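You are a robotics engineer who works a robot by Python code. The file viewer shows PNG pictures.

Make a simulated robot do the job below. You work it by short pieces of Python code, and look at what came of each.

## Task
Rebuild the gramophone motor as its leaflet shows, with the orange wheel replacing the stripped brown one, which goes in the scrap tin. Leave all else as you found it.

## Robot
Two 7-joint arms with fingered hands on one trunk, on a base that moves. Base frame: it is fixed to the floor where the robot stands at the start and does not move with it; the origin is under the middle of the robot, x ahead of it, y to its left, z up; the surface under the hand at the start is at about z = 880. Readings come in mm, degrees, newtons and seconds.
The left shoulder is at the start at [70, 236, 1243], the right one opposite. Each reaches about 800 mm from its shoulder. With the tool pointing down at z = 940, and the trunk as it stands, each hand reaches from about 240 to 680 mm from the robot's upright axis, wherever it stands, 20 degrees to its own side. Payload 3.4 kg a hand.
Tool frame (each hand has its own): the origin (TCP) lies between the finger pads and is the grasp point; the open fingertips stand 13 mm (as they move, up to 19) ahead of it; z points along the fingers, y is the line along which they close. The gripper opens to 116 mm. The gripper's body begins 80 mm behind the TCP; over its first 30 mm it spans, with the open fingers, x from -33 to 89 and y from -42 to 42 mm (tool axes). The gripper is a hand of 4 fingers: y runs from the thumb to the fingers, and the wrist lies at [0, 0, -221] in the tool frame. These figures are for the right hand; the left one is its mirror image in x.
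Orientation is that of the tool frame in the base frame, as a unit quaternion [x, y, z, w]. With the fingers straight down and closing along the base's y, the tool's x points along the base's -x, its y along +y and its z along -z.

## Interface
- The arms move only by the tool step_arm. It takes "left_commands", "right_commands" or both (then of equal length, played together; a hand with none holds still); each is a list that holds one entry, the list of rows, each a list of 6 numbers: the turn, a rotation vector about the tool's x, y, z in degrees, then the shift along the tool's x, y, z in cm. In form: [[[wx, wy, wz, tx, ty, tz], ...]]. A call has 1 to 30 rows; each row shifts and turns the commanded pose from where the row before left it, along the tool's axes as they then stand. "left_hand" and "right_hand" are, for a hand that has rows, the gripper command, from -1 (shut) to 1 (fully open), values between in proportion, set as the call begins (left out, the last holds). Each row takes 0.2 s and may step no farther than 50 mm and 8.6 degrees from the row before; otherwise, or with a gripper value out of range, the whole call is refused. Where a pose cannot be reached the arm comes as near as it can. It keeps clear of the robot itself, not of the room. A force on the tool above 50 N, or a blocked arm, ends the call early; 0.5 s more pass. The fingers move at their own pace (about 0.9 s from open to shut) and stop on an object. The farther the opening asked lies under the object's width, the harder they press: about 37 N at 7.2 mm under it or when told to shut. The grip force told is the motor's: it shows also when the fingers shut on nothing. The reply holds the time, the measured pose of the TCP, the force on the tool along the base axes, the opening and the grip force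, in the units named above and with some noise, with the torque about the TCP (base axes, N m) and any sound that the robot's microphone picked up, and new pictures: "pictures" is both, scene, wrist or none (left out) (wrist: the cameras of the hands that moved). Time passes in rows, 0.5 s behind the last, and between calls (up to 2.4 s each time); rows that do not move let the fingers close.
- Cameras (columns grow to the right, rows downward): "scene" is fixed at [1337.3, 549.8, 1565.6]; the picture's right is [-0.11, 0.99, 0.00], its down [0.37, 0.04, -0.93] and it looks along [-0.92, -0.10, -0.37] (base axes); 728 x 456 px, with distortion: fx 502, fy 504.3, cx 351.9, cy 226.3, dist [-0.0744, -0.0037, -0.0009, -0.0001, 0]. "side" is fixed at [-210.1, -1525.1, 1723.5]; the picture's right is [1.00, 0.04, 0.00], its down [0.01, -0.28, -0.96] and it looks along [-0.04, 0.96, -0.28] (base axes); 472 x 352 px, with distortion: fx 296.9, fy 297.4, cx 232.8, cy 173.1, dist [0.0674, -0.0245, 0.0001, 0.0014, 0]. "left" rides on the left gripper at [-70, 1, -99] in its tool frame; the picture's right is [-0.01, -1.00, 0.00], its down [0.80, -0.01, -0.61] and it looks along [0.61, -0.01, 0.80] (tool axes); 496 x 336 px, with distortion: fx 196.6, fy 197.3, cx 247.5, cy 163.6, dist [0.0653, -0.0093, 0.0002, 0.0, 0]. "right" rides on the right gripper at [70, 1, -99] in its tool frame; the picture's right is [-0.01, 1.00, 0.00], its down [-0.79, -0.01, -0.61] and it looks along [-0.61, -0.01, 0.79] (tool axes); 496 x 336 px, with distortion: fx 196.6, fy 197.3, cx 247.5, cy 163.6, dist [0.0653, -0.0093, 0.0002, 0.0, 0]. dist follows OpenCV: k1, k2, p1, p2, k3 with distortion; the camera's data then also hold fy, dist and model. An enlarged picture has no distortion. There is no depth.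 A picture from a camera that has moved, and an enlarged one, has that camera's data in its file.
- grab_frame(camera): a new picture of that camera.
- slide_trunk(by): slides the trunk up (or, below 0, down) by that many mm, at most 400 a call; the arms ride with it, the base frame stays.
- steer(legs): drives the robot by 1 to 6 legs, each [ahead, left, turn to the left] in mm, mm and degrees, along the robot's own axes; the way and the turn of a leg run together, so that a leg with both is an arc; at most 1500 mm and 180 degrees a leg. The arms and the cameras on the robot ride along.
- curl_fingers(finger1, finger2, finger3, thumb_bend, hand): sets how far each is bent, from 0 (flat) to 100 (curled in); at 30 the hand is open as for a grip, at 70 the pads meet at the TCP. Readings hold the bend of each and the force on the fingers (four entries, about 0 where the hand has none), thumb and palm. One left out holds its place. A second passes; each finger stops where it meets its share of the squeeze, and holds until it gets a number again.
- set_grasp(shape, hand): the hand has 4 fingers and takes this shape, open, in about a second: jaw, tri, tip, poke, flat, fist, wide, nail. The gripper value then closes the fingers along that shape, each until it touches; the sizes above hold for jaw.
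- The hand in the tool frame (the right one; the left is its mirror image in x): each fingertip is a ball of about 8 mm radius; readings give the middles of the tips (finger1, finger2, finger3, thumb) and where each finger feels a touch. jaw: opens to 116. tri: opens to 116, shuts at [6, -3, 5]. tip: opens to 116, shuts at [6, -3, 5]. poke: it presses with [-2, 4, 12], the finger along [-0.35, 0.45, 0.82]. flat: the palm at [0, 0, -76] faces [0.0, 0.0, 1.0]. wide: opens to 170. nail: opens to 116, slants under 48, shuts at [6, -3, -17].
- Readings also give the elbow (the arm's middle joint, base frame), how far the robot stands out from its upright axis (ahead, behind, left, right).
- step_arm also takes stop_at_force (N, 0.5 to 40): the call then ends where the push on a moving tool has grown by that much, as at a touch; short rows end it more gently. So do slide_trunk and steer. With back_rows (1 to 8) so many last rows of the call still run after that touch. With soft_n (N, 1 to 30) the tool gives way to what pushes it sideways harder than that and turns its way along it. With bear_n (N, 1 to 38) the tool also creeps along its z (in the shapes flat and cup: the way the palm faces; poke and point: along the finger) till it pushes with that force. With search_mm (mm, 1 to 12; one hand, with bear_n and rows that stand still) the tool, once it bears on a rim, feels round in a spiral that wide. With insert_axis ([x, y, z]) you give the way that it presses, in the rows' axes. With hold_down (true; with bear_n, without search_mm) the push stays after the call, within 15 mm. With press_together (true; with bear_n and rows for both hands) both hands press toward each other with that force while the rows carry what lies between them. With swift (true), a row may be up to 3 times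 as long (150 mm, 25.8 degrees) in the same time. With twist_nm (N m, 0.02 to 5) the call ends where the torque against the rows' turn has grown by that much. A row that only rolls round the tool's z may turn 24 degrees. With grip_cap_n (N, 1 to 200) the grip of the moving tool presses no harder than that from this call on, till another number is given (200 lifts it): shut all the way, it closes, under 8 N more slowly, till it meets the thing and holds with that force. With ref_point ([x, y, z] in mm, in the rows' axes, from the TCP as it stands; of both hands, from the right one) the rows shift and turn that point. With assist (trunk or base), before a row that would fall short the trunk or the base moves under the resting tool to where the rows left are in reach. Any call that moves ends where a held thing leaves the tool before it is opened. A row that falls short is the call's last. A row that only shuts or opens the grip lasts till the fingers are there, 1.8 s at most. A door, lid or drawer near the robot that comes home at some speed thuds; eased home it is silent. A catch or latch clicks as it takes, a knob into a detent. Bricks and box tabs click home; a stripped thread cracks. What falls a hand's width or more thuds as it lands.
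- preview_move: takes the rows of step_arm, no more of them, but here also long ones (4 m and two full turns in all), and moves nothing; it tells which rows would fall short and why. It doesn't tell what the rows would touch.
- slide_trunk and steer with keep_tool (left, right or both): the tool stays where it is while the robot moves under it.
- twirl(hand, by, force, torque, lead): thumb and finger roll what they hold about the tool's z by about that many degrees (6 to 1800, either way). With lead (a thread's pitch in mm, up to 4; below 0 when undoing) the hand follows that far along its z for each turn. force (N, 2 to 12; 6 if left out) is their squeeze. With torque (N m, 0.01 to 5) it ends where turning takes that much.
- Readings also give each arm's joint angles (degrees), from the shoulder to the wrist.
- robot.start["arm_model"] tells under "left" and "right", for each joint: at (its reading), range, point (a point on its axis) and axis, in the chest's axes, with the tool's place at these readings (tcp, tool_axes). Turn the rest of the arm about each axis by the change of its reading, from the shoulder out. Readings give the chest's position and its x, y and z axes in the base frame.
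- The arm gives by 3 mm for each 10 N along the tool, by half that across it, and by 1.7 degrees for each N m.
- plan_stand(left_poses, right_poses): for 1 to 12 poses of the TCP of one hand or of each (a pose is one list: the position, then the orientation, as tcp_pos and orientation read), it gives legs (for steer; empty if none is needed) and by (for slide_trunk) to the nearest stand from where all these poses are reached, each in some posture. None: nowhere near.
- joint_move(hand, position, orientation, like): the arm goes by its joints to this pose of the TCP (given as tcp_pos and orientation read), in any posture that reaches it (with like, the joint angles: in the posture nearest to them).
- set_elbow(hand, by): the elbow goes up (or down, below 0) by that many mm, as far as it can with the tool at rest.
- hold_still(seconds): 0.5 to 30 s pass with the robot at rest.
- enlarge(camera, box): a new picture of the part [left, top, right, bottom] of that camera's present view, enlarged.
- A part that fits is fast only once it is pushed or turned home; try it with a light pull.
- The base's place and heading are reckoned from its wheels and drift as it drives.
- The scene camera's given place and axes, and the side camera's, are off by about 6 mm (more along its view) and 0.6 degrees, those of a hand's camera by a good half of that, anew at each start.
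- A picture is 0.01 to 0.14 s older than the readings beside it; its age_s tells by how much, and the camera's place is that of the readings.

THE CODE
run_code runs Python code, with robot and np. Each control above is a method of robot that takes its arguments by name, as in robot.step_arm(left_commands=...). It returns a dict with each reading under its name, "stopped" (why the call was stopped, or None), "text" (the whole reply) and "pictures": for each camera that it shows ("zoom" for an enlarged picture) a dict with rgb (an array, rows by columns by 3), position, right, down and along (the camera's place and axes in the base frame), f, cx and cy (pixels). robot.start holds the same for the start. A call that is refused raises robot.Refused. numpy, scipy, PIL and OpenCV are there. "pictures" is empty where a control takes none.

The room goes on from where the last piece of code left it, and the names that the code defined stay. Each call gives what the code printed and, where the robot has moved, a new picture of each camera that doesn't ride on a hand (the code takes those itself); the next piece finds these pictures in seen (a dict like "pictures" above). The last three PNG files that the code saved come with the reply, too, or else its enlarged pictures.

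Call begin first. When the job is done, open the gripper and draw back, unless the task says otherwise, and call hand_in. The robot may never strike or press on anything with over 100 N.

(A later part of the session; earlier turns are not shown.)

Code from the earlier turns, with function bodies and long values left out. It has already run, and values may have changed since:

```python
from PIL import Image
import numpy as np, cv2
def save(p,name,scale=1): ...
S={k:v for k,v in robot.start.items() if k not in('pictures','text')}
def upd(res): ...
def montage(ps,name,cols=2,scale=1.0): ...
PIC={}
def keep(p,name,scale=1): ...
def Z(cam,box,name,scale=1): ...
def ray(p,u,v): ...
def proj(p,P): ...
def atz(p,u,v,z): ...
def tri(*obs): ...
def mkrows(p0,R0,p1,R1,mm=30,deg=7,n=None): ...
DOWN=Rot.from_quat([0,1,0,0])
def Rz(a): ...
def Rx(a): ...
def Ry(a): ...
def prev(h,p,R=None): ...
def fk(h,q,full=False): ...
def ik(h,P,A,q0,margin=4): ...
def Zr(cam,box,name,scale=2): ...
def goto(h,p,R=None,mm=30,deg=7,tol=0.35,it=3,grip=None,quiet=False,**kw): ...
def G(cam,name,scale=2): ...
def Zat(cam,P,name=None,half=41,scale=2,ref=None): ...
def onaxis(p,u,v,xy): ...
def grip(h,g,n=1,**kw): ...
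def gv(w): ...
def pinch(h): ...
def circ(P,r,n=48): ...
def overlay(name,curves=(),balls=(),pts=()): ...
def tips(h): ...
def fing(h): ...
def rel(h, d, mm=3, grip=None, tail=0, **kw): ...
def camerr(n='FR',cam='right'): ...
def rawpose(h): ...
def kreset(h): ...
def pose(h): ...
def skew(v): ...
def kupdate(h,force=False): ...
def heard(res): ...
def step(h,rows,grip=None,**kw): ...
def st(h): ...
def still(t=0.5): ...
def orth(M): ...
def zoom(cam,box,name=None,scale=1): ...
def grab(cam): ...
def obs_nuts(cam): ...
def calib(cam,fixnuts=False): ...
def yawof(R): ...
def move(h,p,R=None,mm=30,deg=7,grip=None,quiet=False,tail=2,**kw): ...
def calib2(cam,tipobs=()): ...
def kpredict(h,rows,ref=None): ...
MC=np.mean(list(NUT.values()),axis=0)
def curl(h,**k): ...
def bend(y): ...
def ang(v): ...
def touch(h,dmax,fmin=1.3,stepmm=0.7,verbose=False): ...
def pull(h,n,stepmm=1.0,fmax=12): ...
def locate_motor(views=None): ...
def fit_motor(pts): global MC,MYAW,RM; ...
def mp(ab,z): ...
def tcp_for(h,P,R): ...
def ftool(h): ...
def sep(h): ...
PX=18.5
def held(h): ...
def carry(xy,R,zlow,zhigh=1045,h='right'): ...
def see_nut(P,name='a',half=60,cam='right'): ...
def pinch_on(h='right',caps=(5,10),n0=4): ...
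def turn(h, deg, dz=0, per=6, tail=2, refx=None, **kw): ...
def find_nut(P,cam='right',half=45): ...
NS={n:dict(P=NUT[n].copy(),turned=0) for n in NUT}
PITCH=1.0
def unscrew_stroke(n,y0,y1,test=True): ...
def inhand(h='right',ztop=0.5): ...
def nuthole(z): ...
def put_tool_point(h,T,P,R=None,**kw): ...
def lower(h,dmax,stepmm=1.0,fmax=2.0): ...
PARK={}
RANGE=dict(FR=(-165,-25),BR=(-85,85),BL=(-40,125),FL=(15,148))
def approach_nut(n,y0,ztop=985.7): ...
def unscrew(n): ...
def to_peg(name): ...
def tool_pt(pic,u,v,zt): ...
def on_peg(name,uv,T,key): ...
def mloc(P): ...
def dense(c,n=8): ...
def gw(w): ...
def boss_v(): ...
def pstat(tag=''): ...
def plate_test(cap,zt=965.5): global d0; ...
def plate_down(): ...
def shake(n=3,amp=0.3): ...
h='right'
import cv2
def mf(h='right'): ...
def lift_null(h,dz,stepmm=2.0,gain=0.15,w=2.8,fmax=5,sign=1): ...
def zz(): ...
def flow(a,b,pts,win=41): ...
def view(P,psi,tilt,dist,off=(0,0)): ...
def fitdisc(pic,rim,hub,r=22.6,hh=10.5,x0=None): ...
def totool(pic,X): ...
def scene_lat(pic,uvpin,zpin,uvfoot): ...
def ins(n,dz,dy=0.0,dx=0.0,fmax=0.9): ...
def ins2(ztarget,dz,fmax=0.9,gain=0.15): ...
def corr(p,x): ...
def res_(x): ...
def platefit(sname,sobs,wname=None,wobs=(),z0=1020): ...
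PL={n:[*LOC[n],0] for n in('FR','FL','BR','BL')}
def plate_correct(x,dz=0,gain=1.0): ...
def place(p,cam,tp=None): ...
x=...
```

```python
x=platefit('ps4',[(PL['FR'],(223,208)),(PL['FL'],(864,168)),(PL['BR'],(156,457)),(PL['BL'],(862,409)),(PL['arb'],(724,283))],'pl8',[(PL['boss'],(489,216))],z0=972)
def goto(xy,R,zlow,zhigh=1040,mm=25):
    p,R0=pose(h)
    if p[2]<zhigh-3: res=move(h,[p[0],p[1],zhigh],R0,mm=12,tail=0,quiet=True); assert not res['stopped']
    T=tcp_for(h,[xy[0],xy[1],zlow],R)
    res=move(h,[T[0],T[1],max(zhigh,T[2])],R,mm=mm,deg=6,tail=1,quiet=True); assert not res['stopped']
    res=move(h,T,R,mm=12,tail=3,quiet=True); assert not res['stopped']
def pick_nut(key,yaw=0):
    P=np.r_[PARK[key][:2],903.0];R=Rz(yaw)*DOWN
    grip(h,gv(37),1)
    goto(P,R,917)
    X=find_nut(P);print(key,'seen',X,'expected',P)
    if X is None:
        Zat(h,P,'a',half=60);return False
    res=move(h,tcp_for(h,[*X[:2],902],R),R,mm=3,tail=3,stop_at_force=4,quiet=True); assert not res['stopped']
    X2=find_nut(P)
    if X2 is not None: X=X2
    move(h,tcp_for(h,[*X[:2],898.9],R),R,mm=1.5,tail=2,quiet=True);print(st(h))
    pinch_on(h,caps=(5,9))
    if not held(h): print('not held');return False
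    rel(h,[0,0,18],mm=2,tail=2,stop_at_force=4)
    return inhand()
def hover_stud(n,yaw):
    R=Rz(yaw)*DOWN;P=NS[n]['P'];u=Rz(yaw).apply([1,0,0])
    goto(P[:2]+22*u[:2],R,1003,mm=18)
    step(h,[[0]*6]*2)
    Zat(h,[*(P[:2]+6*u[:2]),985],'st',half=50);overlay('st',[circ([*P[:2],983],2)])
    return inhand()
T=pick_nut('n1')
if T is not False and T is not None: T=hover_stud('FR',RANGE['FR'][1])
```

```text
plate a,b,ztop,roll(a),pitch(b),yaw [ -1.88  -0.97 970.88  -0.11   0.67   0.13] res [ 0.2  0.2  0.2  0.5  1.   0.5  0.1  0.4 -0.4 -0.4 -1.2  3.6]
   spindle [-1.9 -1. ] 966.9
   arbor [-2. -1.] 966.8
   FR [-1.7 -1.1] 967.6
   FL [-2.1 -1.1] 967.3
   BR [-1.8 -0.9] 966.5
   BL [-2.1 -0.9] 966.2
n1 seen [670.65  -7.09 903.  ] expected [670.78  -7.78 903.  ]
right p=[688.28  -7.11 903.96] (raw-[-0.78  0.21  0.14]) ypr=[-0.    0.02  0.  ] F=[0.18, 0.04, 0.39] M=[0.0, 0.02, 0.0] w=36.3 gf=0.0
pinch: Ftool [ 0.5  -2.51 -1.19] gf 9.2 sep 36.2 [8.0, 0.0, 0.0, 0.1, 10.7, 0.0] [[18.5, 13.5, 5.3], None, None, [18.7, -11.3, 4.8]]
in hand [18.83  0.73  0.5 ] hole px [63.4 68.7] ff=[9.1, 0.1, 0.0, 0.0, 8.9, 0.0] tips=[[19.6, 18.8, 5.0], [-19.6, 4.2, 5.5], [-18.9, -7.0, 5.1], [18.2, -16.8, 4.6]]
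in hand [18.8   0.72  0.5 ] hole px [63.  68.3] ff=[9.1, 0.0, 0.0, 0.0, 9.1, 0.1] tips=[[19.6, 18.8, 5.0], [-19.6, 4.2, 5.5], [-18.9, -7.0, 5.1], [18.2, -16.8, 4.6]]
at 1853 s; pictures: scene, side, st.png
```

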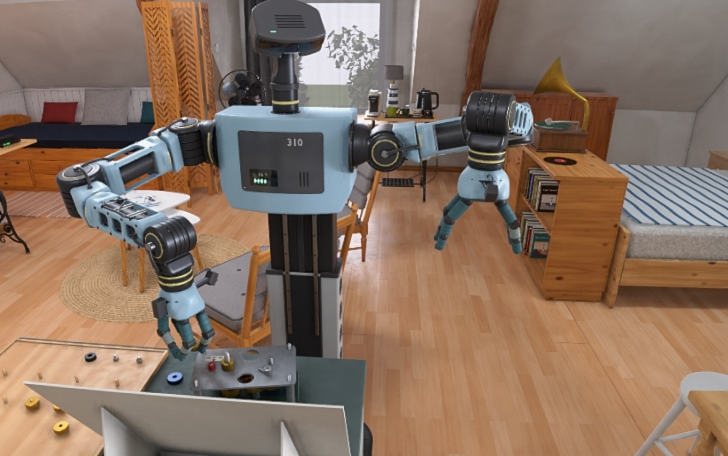

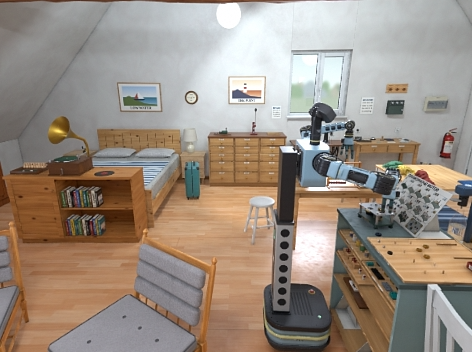

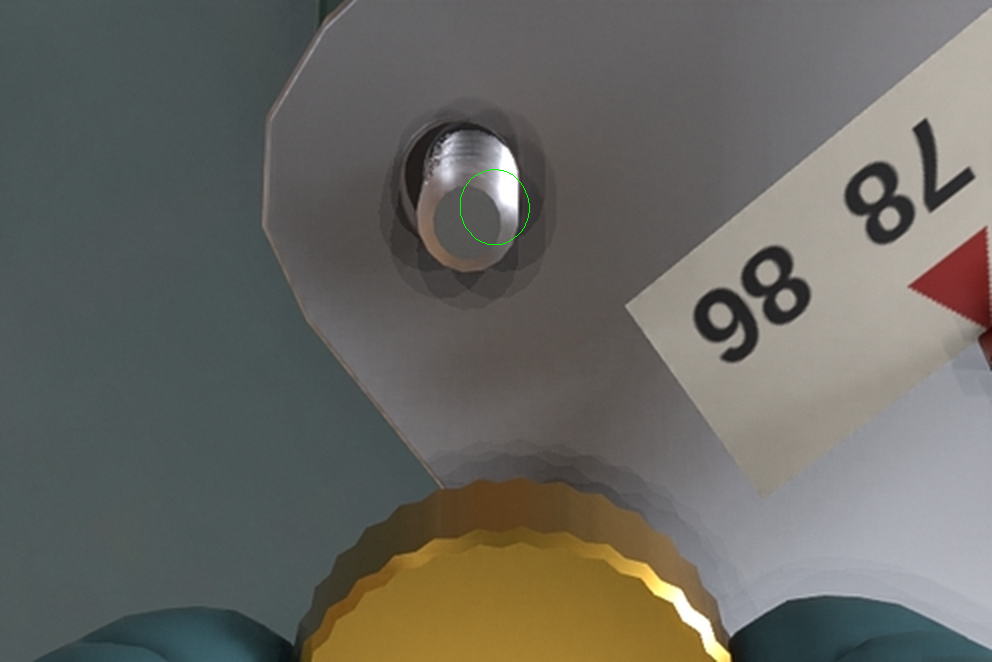

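```python
def on_stud(n,uv,T):
    PB=atz('st',*uv,983.0);print('stud',PB,'old',NS[n]['P']);NS[n]['P'][:2]=PB[:2]
    put_tool_point(h,T,[PB[0],PB[1],998.5],mm=4,tail=3,quiet=True)
    put_tool_point(h,T,[PB[0],PB[1],998.0],mm=4,tail=3,quiet=True)
    log=[]
    for i in range(14):
        f=mf();d=np.clip(f[:2]*0.15,-0.4,0.4)*(np.abs(f[:2])>0.7)
        res=rel(h,[d[0],d[1],-1.0],tail=3);f=mf();p,R=pose(h);z=(p+R.apply(T))[2]
        log.append((round(z,1),f.round(1).tolist()))
        if f[2]>1.5 or res['stopped']: break
    print(*log,sep='\n');Zat(h,[*PB[:2],990],'a',half=55)
    return z
z=on_stud('FR',(467,223),T)
```

```text
stud [564.91 177.72 983.  ] old [564.88 179.54 985.7 ]
(np.float64(996.8), [-0.2, 0.0, -0.4])
(np.float64(996.4), [0.4, 0.2, -0.2])
(np.float64(995.2), [0.7, -0.1, 2.7])
at 1859 s; pictures: scene, side, a.png
```

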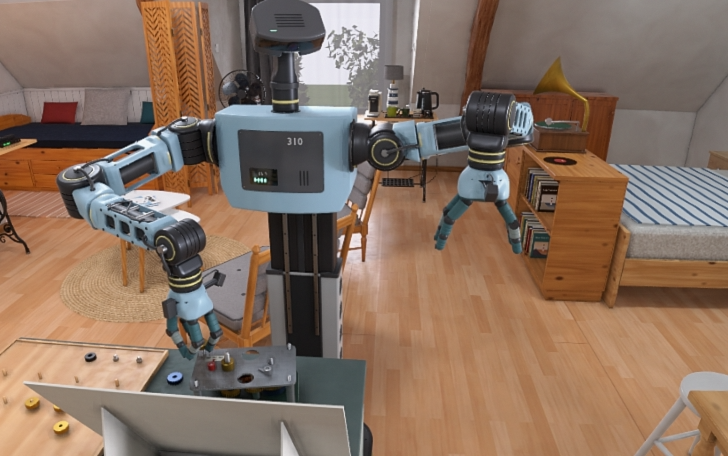

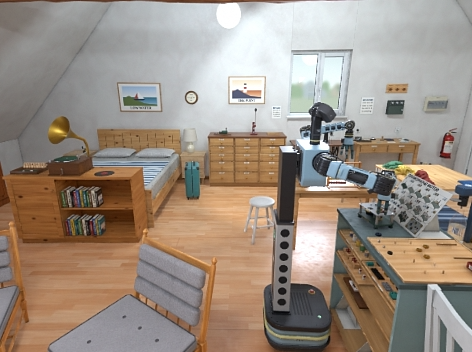

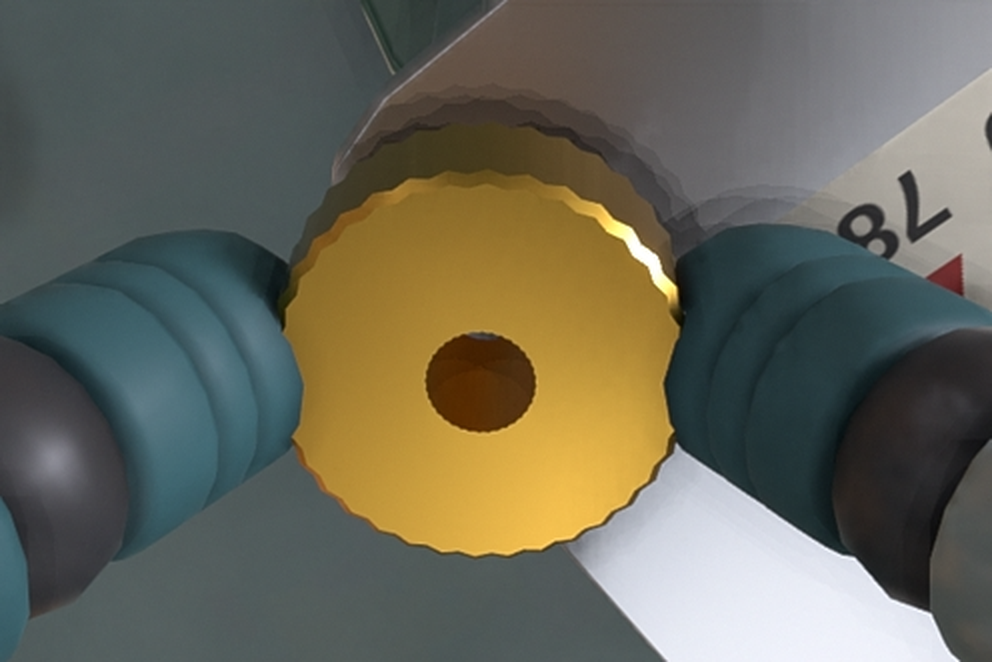

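```python
rel(h,[0,0,4],tail=3);print(st(h))
T2=inhand()
Zat('scene',np.array([565,178,985]),'b',half=22,scale=1.4)
Zat('side',np.array([565,178,985]),'c',half=14,scale=2)
Zat(h,[565,178,990],'a',half=55)
```

```text
right p=[582.07 168.74 999.77] (raw-[-0.47 -0.94  0.33]) ypr=[-25.01  -0.05  -0.04] F=[0.11, -0.04, -0.56] M=[0.0, -0.02, 0.01] w=11.9 gf=8.8
in hand [18.66 -0.12  0.5 ] hole px [63.6 68.9] ff=[9.9, 0.1, 0.0, 0.0, 9.8, 0.1] tips=[[18.5, 17.5, 3.8], [-19.6, 4.2, 5.5], [-18.9, -7.0, 5.1], [17.5, -17.6, 5.4]]
at 1860 s; pictures: scene, side, b.png, c.png, a.png
```

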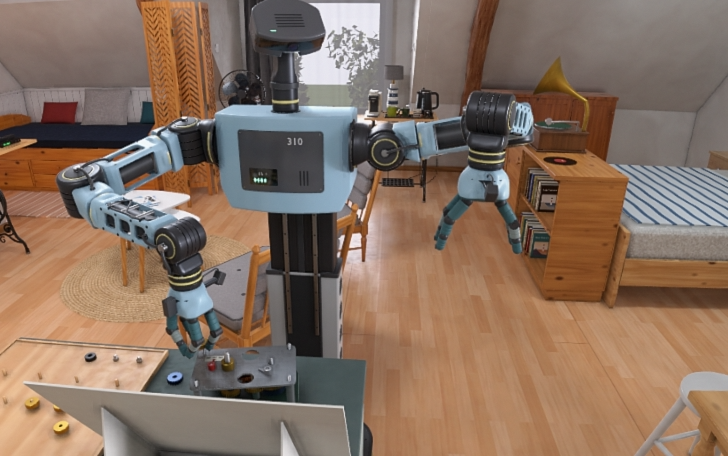

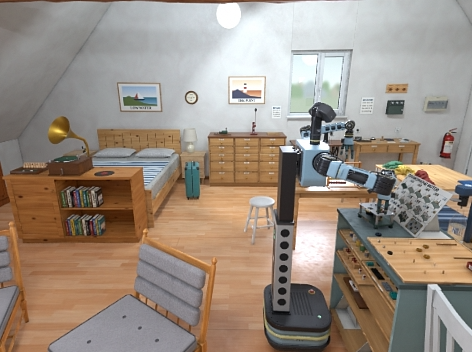

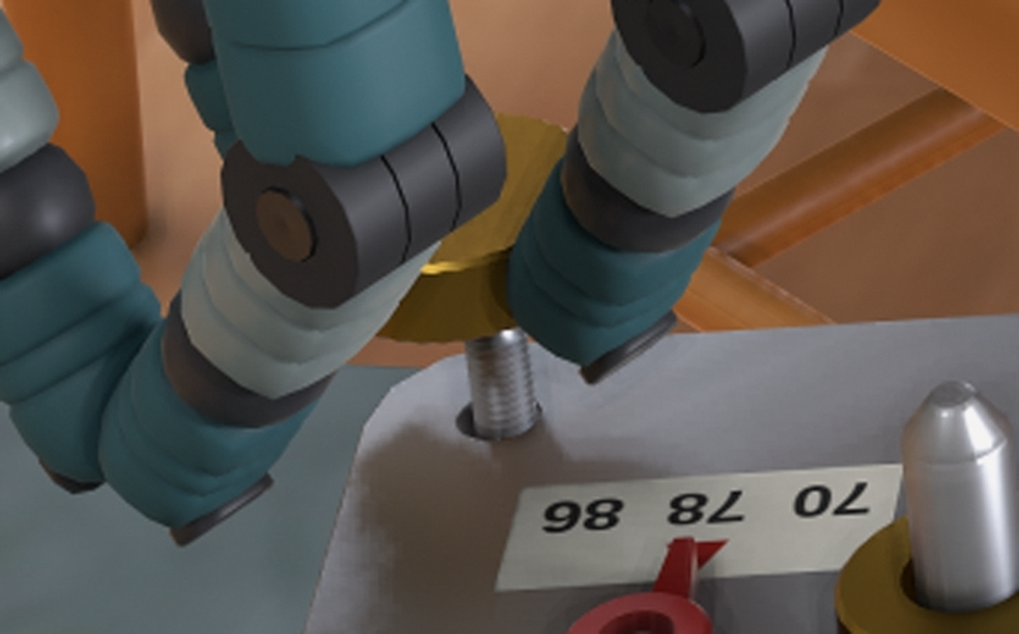

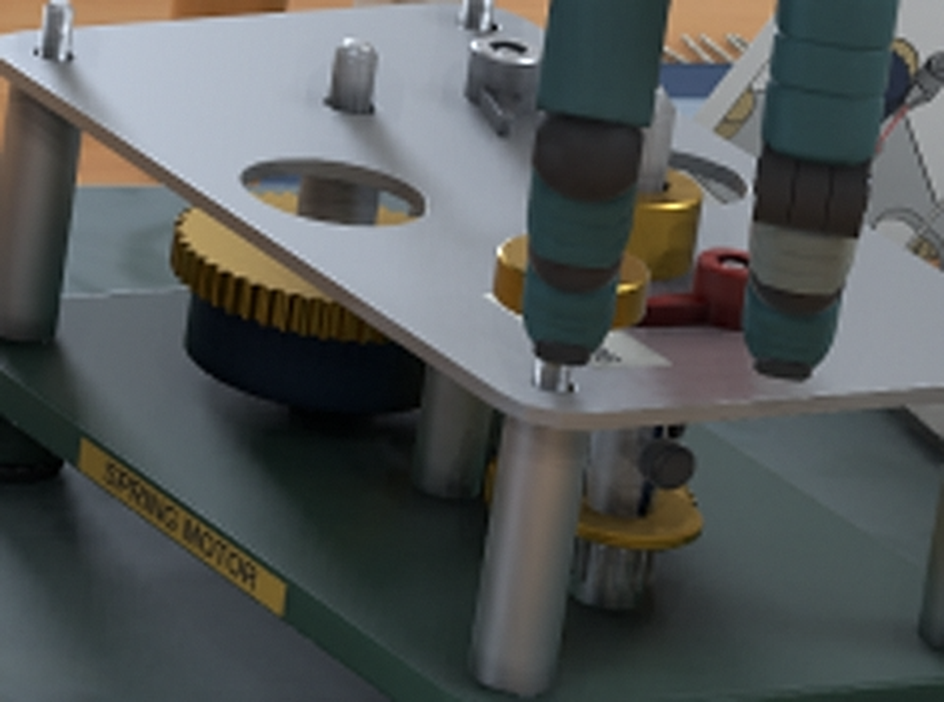

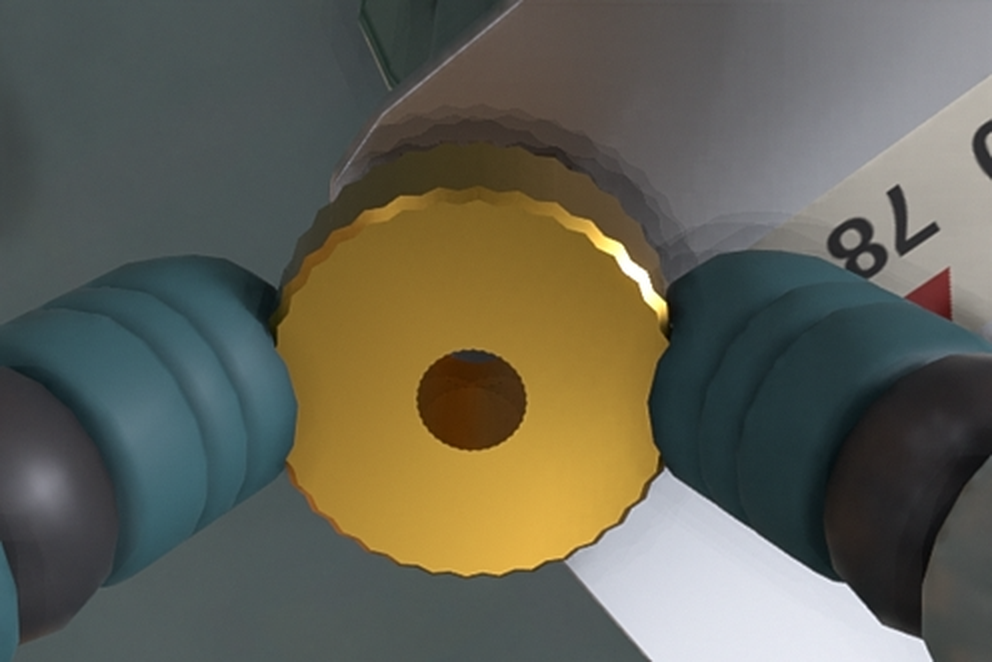

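```python
for a_,b_ in [((985,227),(948,268)),((880,200),(858,249)),((322,28),(384,113))]:
    print(atz('st',*a_,972.3),atz('a',*b_,972.3),atz('a',*b_,972.3)-atz('st',*a_,972.3))
p,R=pose(h);print('nut',p+R.apply(T2),'stud',NS['FR']['P'])
def rectify(pic,C,z,half=35,res=0.15):
    n=int(2*half/res);g=(np.arange(n)-n/2)*res
    X,Y=np.meshgrid(g,g);q=PIC[pic] if isinstance(pic,str) else pic
    P=np.stack([C[0]-Y,C[1]-X,np.full_like(X,z)],-1)-q['position']
    d=P@q['along'];x=P@q['right']/d;y=P@q['down']/d
    if 'dist' in q:
        k1,k2=q['dist'][:2];r2=x*x+y*y;c=1+k1*r2+k2*r2*r2;x=x*c;y=y*c
    return cv2.remap(q['rgb'],(q['f']*x+q['cx']).astype(np.float32),(q.get('fy',q['f'])*y+q['cy']).astype(np.float32),cv2.INTER_LINEAR)
A=rectify('st',NS['FR']['P'],972.3);B=rectify('a',NS['FR']['P'],972.3)
Image.fromarray(np.hstack([A,B,(A//2+B//2)])).save('d.png')
```

```text
[581.18 205.89 972.3 ] [582.43 207.01 972.3 ] [1.26 1.12 0.  ]
[576.81 200.43 972.3 ] [578.15 201.46 972.3 ] [1.33 1.03 0.  ]
[553.38 173.5  972.3 ] [554.27 174.58 972.3 ] [0.89 1.07 0.  ]
nut [565.11 176.52 999.26] stud [564.91 177.72 985.7 ]
at 1860 s; pictures: d.png
```

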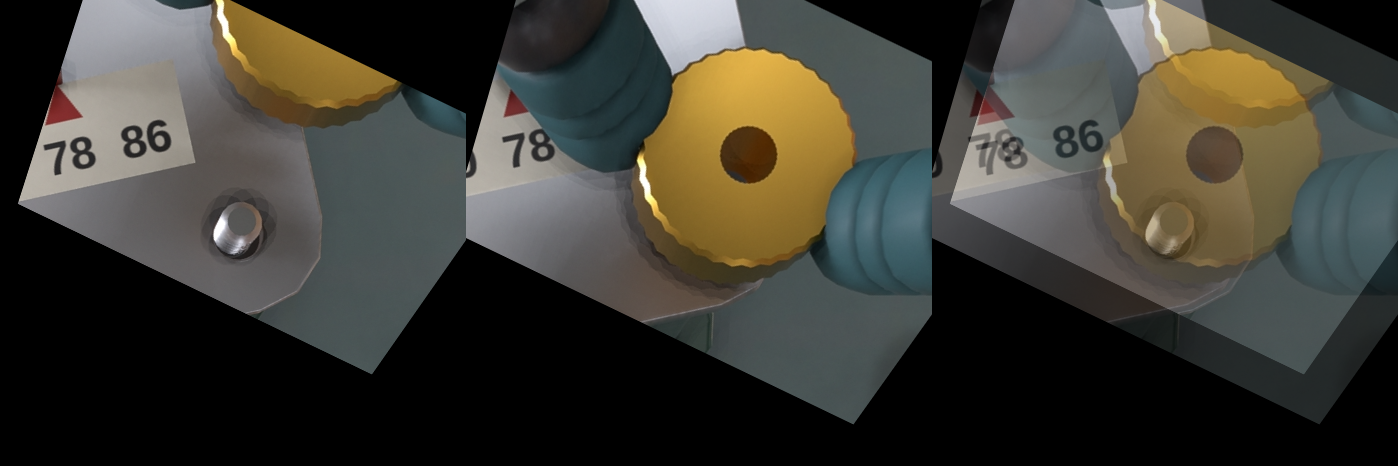

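```python
def lower_nut(T,nmax=14):
    log=[]
    for i in range(nmax):
        f=mf();d=np.clip(f[:2]*0.15,-0.4,0.4)*(np.abs(f[:2])>0.7)
        res=rel(h,[d[0],d[1],-1.0],tail=3);f=mf();p,R=pose(h);z=(p+R.apply(T))[2]
        log.append((float(round(z,1)),f.round(1).tolist()))
        if f[2]>1.3 or res['stopped']: break
    print(*log,sep='\n');Zat(h,[*(p+R.apply(T))[:2],990],'a',half=55)
    return z
rel(h,[1.0,2.2,0],tail=3)
z=lower_nut(T2)
```

```text
(998.1, [0.2, -0.0, -0.4])
(997.1, [-0.4, 0.0, -0.5])
(995.8, [-0.1, 0.3, 0.0])
(994.9, [-0.6, -0.4, -0.2])
(993.9, [0.1, 0.2, -0.4])
(993.1, [-0.4, -0.2, -0.1])
(992.1, [-0.3, -0.6, 0.4])
(990.8, [-2.2, -0.6, -1.2])
(989.8, [-1.8, -0.4, 0.2])
(988.8, [-1.7, 0.1, 0.3])
(987.7, [-0.9, -0.2, 3.0])
at 1871 s; pictures: scene, side, a.png
```

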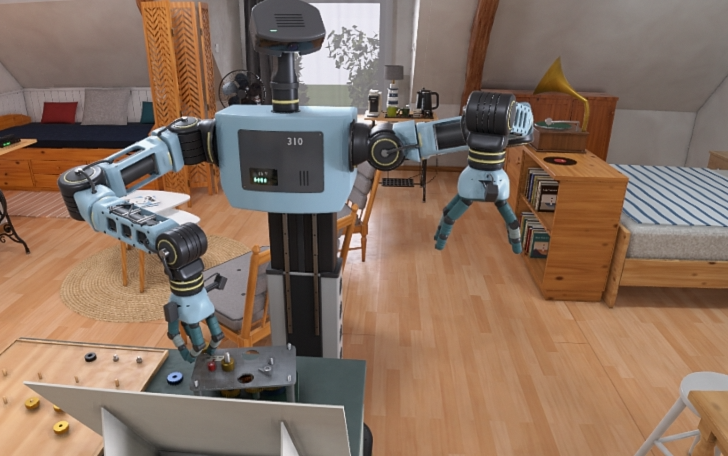

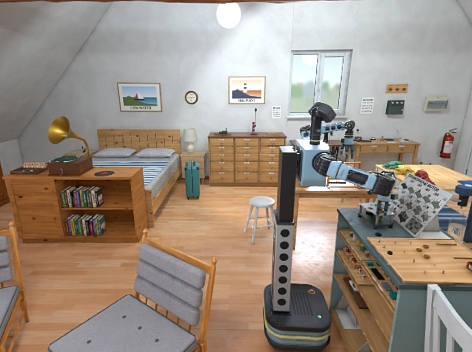

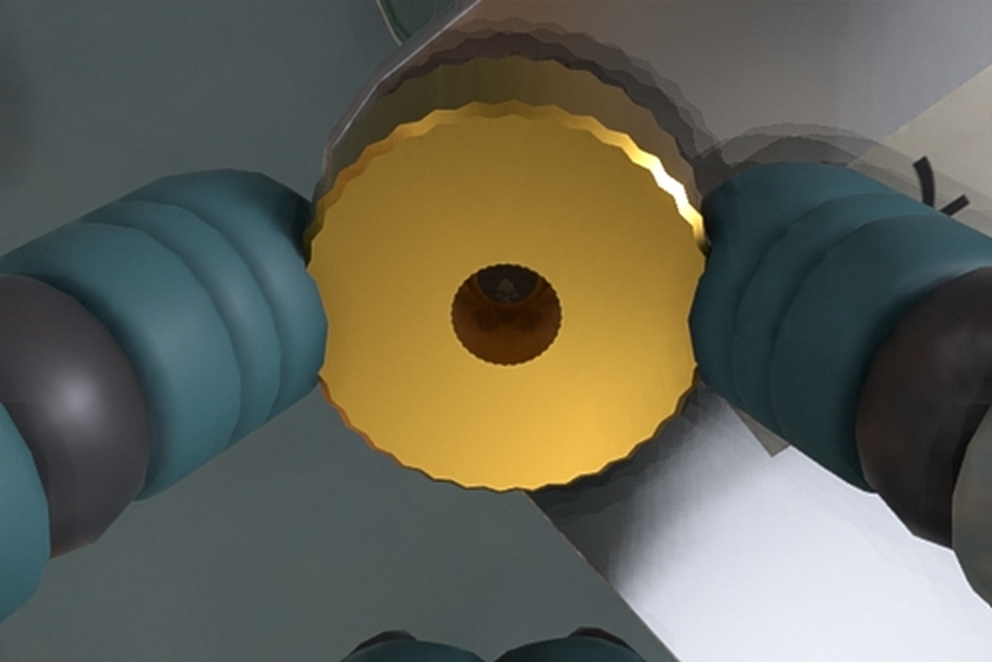

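```python
def mz_pinch():
    p,R=pose(h);r=R.apply([PX,0,5])/1000;F=np.array(S['right_contact_force']);Fm=mf()
    return S['right_moment'][2]-np.cross(r,Fm)[2]
def mz_avg(n=3):
    v=[mz_pinch()]
    for i in range(n-1): step(h,[[0]*6]*2);v.append(mz_pinch())
    return float(np.mean(v))
def screw_turn(n,push=False):
    y0,y1=RANGE[n];log=[];tot=yawof(pose(h)[1])-y0
    for k in range(3):
        f=mf();d=np.clip(f[:2]*0.15,-0.5,0.5)*(np.abs(f[:2])>0.8);dz=np.clip((f[2]-(2.0 if push else 0.5))*0.25,-0.6,0.6)
        if np.abs(d).max()>0 or abs(dz)>0.2: rel(h,[d[0],d[1],dz])
        res=turn(h,-tot/3,dz=-tot/3/360*PITCH,per=7,tail=3);F=mf()
        log.append((F.round(1).tolist(),round(mz_pinch(),3)))
        if res['stopped'] or np.linalg.norm(F[:2])>6.5: print(log,res['stopped']); return False
    NS[n]['on']=NS[n].get('on',0)+tot
    print(n,round(NS[n]['on']),log,'Mz',round(mz_avg(3),3),'z',pose(h)[0][2].round(1),S['right_finger forces']);return True
def screw_stroke(n,cap=8,push=False):
    y0,y1=RANGE[n];s=NS[n];rise=max(0,4.3-s['on']/360*PITCH)
    grip(h,gv(37),1)
    turn(h,y1-yawof(pose(h)[1]),per=8.4,tail=3)
    P=np.r_[s['P'][:2],985.7+rise];X=find_nut(P)
    if X is not None: s['P'][:2]=X[:2]
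    else: print('nut not seen')
    R=Rz(y1)*DOWN
    move(h,tcp_for(h,[*s['P'][:2],981.9+rise*0.8],R),R,mm=2,tail=1,quiet=True)
    S.pop('right_touch',None)
    grip(h,-1,3,grip_cap_n=5);grip(h,-1,3,grip_cap_n=cap)
    if not held(h): print('not held',fing(h)); return False
    return screw_turn(n,push)
def look_nut(n,name='a'):
    Zat(h,[*NS[n]['P'][:2],987],name,half=30)
NS['FR']['P'][:2]=(pose(h)[0]+pose(h)[1].apply(T2))[:2]
ok=screw_turn('FR',push=True);look_nut('FR','a')
for i in range(2):
    if ok: ok=screw_stroke('FR',push=True)
look_nut('FR','b')
```

```text
FR 140 [([-0.7, -0.7, 0.5], np.float64(0.033)), ([-3.2, -0.4, 2.8], np.float64(0.022)), ([0.6, -0.0, 0.6], np.float64(0.014))] Mz 0.017 z 988.6 [9.1, 0.0, 0.0, 0.0, 9.5, 0.1]
FR 280 [([0.1, 1.0, -0.2], np.float64(0.018)), ([0.5, -0.1, 0.9], np.float64(0.039)), ([0.3, -1.0, 0.2], np.float64(0.029))] Mz 0.018 z 988.0 [3.1, 0.1, 0.1, 0.0, 2.7, 0.0]
FR 420 [([2.1, 1.2, -0.0], np.float64(0.044)), ([0.4, -0.3, 0.9], np.float64(0.07)), ([0.7, -1.7, 0.1], np.float64(0.034))] Mz 0.028 z 987.7 [8.2, 0.0, 0.0, 0.1, 6.1, 0.0]
at 1914 s; pictures: scene, side, a.png, b.png
```

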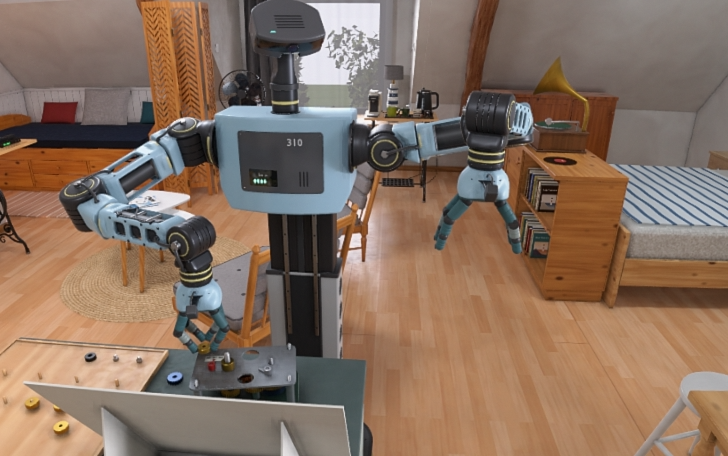

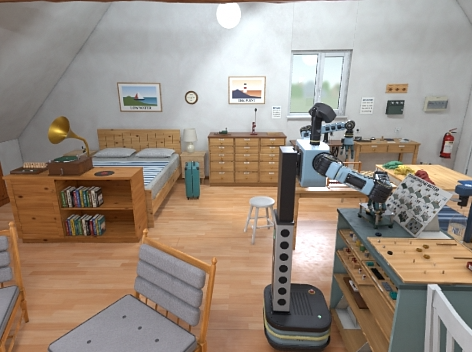

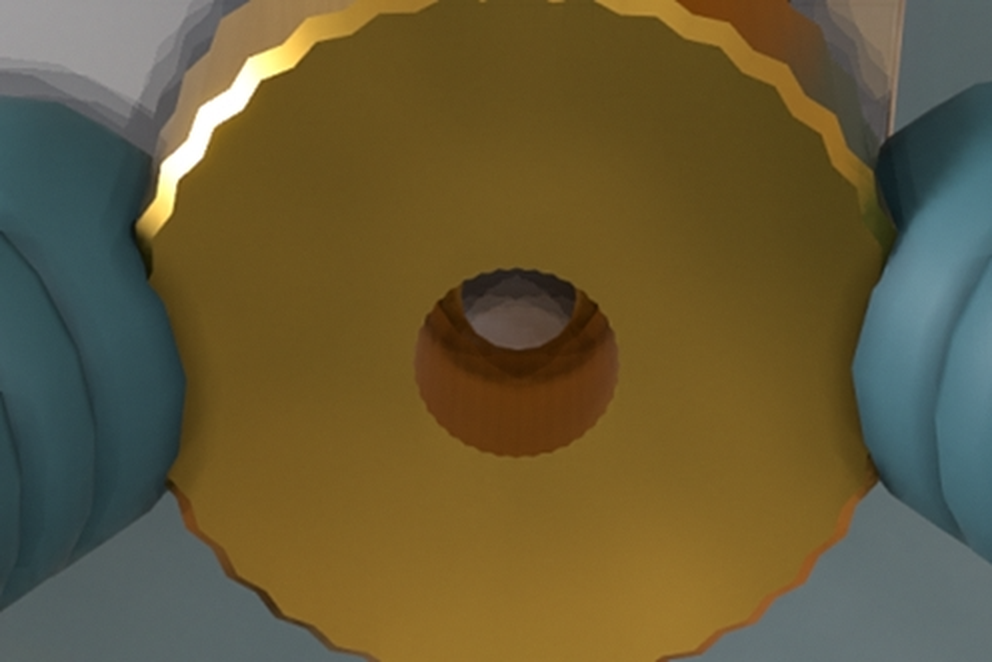

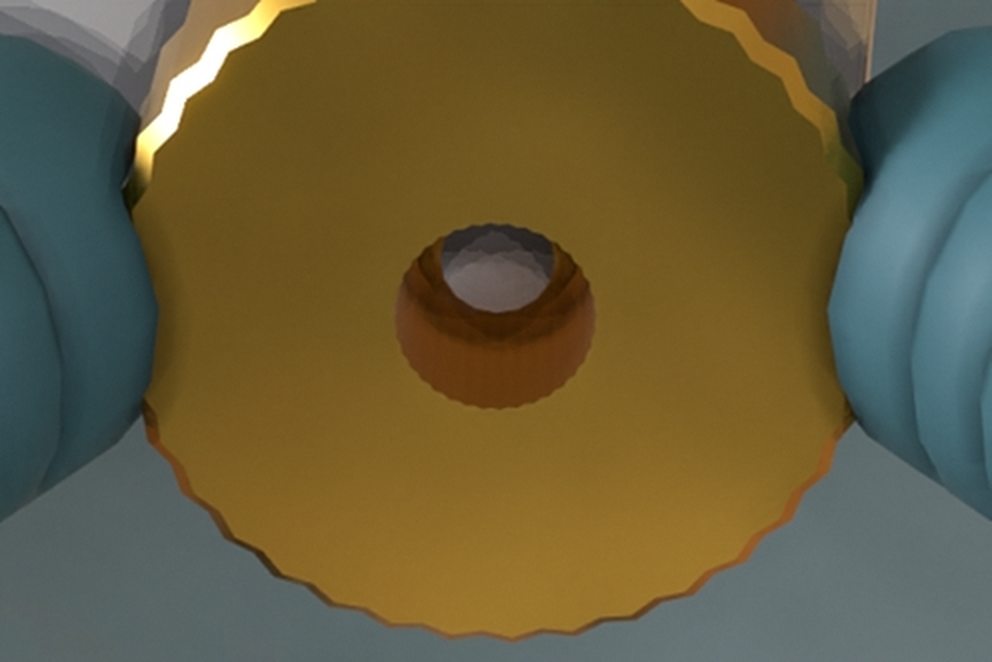

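```python
def depth_metric(z):
    rgb=z['rgb'];hsv=cv2.cvtColor(rgb,cv2.COLOR_RGB2HSV);H,W=rgb.shape[:2]
    # bore outline: darker or redder than the top face
    c=rgb.astype(float);ratio=cv2.GaussianBlur(c[...,1]/(c[...,0]+1),(0,0),0.8);sat=cv2.GaussianBlur(hsv[...,1].astype(float),(0,0),0.8)
    grey=(sat<110).astype(np.uint8);grey[:H//2-75]=0;grey[H//2+75:]=0;grey[:,:W//2-75]=0;grey[:,W//2+75:]=0
    nl,lab,stt,cen=cv2.connectedComponentsWithStats(grey)
    if nl<2: return None
    i=1+np.argmax(stt[1:,4]);x,y,w,hh,a=stt[i]
    return int(hh),int(w),int(a)
print(depth_metric(PIC['a']),depth_metric(PIC['b']))
ims=[]
for i in range(9):
    ok=screw_stroke('FR',cap=9)
    z=Zat(h,[*NS['FR']['P'][:2],987],half=30);print('   metric',depth_metric(z));ims.append(z['rgb'][85:245,168:328])
    if not ok: break
Image.fromarray(np.hstack(ims)).save('m.png')
```

```text
(38, 53, 1602) (43, 55, 1920)
FR 560 [([0.4, 0.4, 0.4], np.float64(0.049)), ([0.2, -0.2, -0.1], np.float64(0.045)), ([1.8, -0.7, 0.1], np.float64(0.081))] Mz 0.028 z 988.9 [7.0, 0.1, 0.0, 0.0, 6.6, 0.0]
   metric (46, 56, 2064)
FR 700 [([-1.1, 0.1, -0.4], np.float64(0.032)), ([-0.2, 0.4, 0.2], np.float64(0.013)), ([1.1, 0.0, -0.2], np.float64(0.055))] Mz 0.035 z 987.5 [7.8, 0.0, 0.1, 0.0, 8.0, 0.0]
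   metric (48, 57, 2222)
FR 840 [([-0.8, -0.3, 0.1], np.float64(0.044)), ([-0.8, -1.3, -0.4], np.float64(0.009)), ([1.0, -0.9, 0.2], np.float64(0.051))] Mz 0.042 z 988.0 [8.7, 0.0, 0.0, 0.1, 8.4, 0.0]
   metric (51, 58, 2378)
FR 980 [([0.2, -0.6, -0.1], np.float64(0.05)), ([1.4, -0.2, 0.0], np.float64(0.015)), ([1.0, -0.4, 0.2], np.float64(0.031))] Mz 0.03 z 987.8 [9.0, 0.1, 0.0, 0.1, 8.6, 0.0]
   metric (54, 58, 2391)
FR 1120 [([0.9, 0.9, -0.3], np.float64(0.031)), ([-0.5, -0.2, -0.1], np.float64(0.033)), ([-1.5, -2.6, 0.2], np.float64(0.029))] Mz 0.027 z 987.6 [8.2, 0.0, 0.0, 0.0, 6.1, 0.0]
   metric (53, 58, 2363)
FR 1260 [([-0.7, 0.5, -0.2], np.float64(-0.01)), ([-1.2, 0.7, -0.2], np.float64(-0.006)), ([-2.3, 0.5, -0.1], np.float64(0.051))] Mz 0.045 z 986.3 [7.2, 0.1, 0.0, 0.0, 8.7, 0.0]
   metric (54, 58, 2460)
FR 1400 [([2.7, 1.5, -0.2], np.float64(0.036)), ([3.0, -0.9, -0.3], np.float64(0.037)), ([1.9, -2.8, -0.1], np.float64(0.059))] Mz 0.05 z 988.2 [9.6, 0.0, 0.1, 0.0, 6.8, 0.1]
   metric (53, 58, 2413)
FR 1540 [([-0.6, -0.7, -0.3], np.float64(0.046)), ([-0.8, -0.1, -0.1], np.float64(0.038)), ([0.3, 0.6, -0.2], np.float64(0.1))] Mz 0.096 z 986.3 [9.1, 0.0, 0.1, 0.0, 9.3, 0.1]
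   metric (55, 59, 2510)
FR 1680 [([-0.2, -0.5, 0.6], np.float64(0.123)), ([-0.6, -0.2, -0.1], np.float64(0.111)), ([2.9, 0.6, 0.5], np.float64(0.073))] Mz 0.097 z 987.2 [9.9, 0.0, 0.0, 0.1, 7.4, 0.1]
   metric (54, 59, 2461)
at 2062 s; pictures: scene, side, m.png
```

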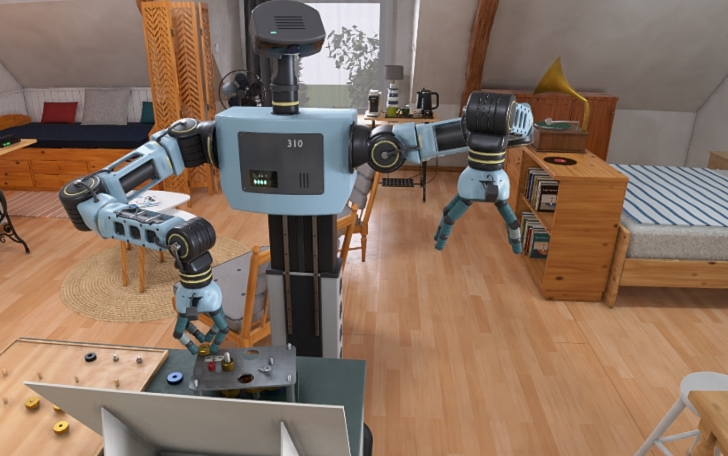

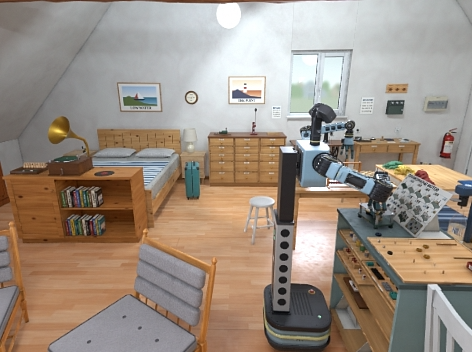

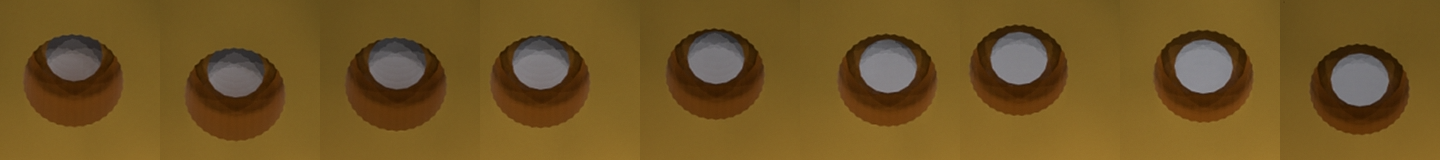

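```python
def release_up(z=1040):
    grip(h,gv(37),2);rel(h,[0,0,15],mm=4)
def hover2(n,yaw):
    R=Rz(yaw)*DOWN;P=NS[n]['P'];u=Rz(yaw).apply([1,0,0])
    goto(P[:2]+20*u[:2],R,1000,mm=18)
    step(h,[[0]*6]*2)
    Zat(h,[*(P[:2]-0*u[:2]),975],'st',half=85,scale=1)
    T=inhand()
    put_tool_point(h,T,[P[0],P[1],999.5],mm=4,tail=4,quiet=True)
    return compare(n)
def compare(n):
    P=NS[n]['P'];T=inhand();p,R=pose(h);N=p+R.apply(T)
    u=R.apply([-1,0,0])
    Zat(h,[*(P[:2]-6*u[:2]),975],'fin',half=85,scale=1)
    A=rectify('st',P,972.3,half=40,res=0.125);B=rectify('fin',P,972.3,half=40,res=0.125);C=rectify('st',P,983,half=40,res=0.125)
    A[270:370,270:370]=C[270:370,270:370]
    Image.fromarray(np.hstack([A,B])).save('d.png')
    ga=cv2.cvtColor(A,cv2.COLOR_RGB2GRAY);gb=cv2.cvtColor(B,cv2.COLOR_RGB2GRAY)
    ea=cv2.Canny(cv2.GaussianBlur(ga,(0,0),1.5),12,30);eb=cv2.Canny(cv2.GaussianBlur(gb,(0,0),1.5),12,30)
    Image.fromarray(np.dstack([ea,eb,eb])).resize((960,960)).save('m.png')
    print('nut rel. to P',(N-P)[:2].round(2),'z',N[2].round(1));return T
release_up()
T=pick_nut('n2')
if T is not False and T is not None: T=hover2('BL',RANGE['BL'][1])
```

```text
n2 seen None expected [672.83 -82.57 903.  ]
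at 2076 s; pictures: scene, side, a.png
```

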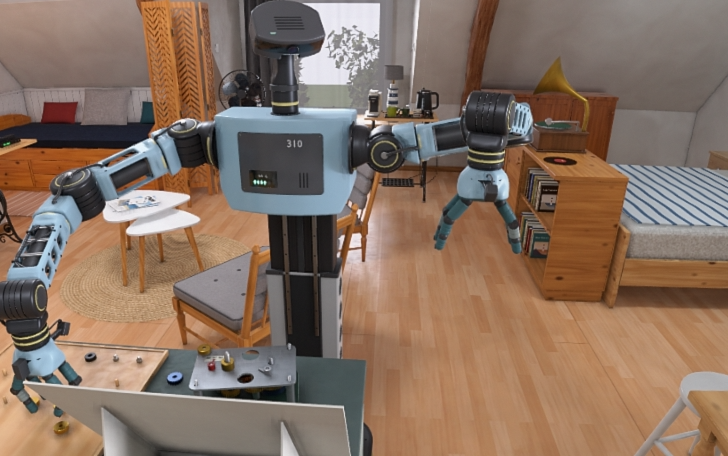

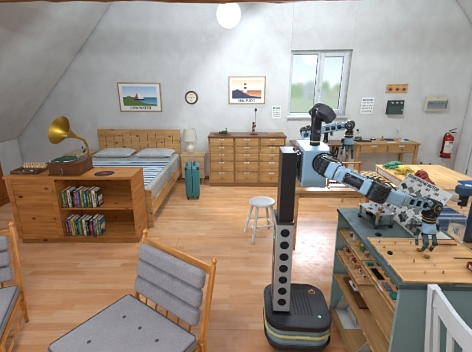

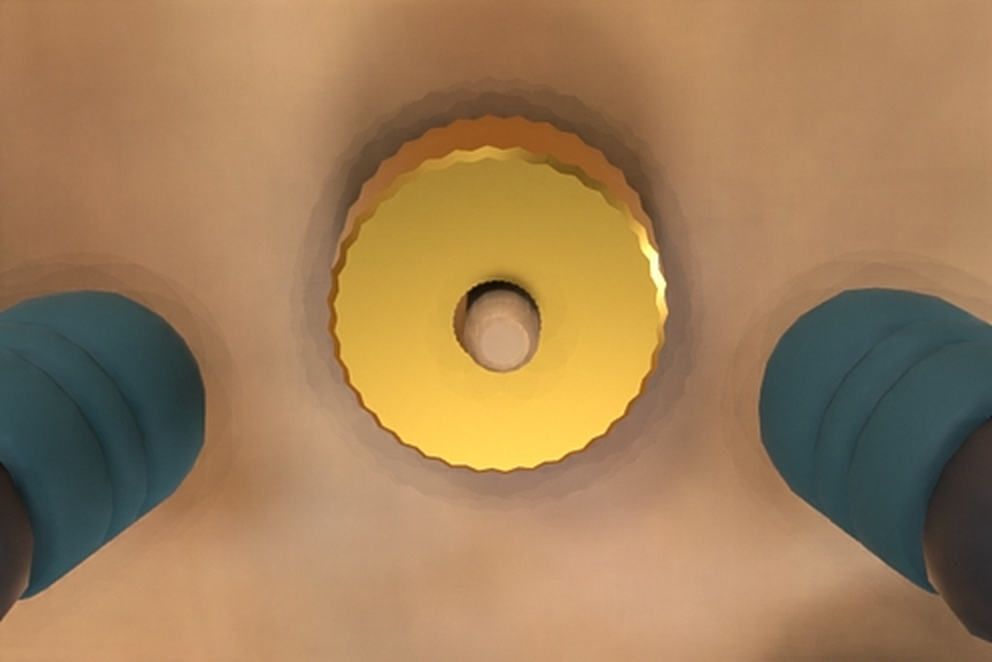

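```python
def nut_outline(P):
    z=Zat(h,P,half=60);r=rectify(z,P,P[2],half=20,res=0.1);hsv=cv2.cvtColor(r,cv2.COLOR_RGB2HSV)
    m=((hsv[...,0]>=20)&(hsv[...,0]<35)&(hsv[...,1]>120)).astype(np.uint8)
    cs,_=cv2.findContours(m,cv2.RETR_EXTERNAL,cv2.CHAIN_APPROX_NONE);c=max(cs,key=cv2.contourArea)
    (u,v),rad=cv2.minEnclosingCircle(c);X=np.array([P[0]-(v-200)*0.1,P[1]-(u-200)*0.1,P[2]]);print('outline',X,rad*0.1)
    return X if 11.5<rad*0.1<14.5 else None
def pick_nut(key,yaw=0,here=False):
    P=np.r_[PARK[key][:2],903.0];R=Rz(yaw)*DOWN
    if not here:
        grip(h,gv(37),1);goto(P,R,917)
    X=nut_outline(P)
    if X is None:
        Zat(h,P,'a',half=60);return False
    res=move(h,tcp_for(h,[*X[:2],902],R),R,mm=3,tail=3,stop_at_force=4,quiet=True); assert not res['stopped']
    X2=nut_outline(P)
    if X2 is not None: X=X2
    move(h,tcp_for(h,[*X[:2],898.9],R),R,mm=1.5,tail=2,quiet=True);print(st(h))
    pinch_on(h,caps=(5,9))
    if not held(h): print('not held');return False
    rel(h,[0,0,18],mm=2,tail=2,stop_at_force=4)
    return inhand()
print(atz('a',497,322,903))
T=pick_nut('n2',here=True)
if T is not False and T is not None: T=hover2('BL',RANGE['BL'][1])
```

```text
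[672.33 -82.59 903.  ]
outline [672.15 -82.4  903.  ] 12.84394989013672
outline [671.42 -84.6  903.  ] 12.914147949218751
right p=[690.41 -84.29 903.75] (raw-[ 1.09  0.69 -0.35]) ypr=[ 0.   -0.02  0.01] F=[-0.18, 0.17, -0.25] M=[0.0, -0.01, 0.01] w=37.7 gf=0.0
pinch: Ftool [-0.16  0.38 -0.43] gf 8.6 sep 35.6 [7.4, 0.0, 0.0, 0.0, 7.3, 0.1] [[19.0, 11.9, 3.6], None, None, [19.3, -12.7, 4.2]]
in hand [18.54  0.01  0.5 ] hole px [63.5 69.3] ff=[7.7, 0.1, 0.0, 0.1, 7.7, 0.0] tips=[[19.7, 17.5, 4.5], [-19.5, 8.1, 3.0], [-19.3, -4.1, 3.3], [18.6, -18.1, 3.8]]
  [pose filter: reading is off by [-3.24 -0.93  2.7 ] [ 0.2  -0.36  0.23] -> reset]
in hand [18.82 -0.95  0.5 ] hole px [63.6 69. ] ff=[7.4, 0.0, 0.0, 0.1, 7.4, 0.0] tips=[[18.6, 18.3, 4.5], [-19.5, 8.1, 3.0], [-19.3, -4.1, 3.3], [18.7, -19.3, 4.7]]
in hand [18.82 -0.95  0.5 ] hole px [62.7 68.6] ff=[7.5, 0.0, 0.0, 0.0, 7.4, 0.0] tips=[[18.6, 18.3, 4.5], [-19.5, 8.1, 3.0], [-19.3, -4.1, 3.3], [18.7, -19.3, 4.7]]
nut rel. to P [-0.32 -0.1 ] z 999.3
at 2097 s; pictures: scene, side, fin.png, d.png, m.png
```

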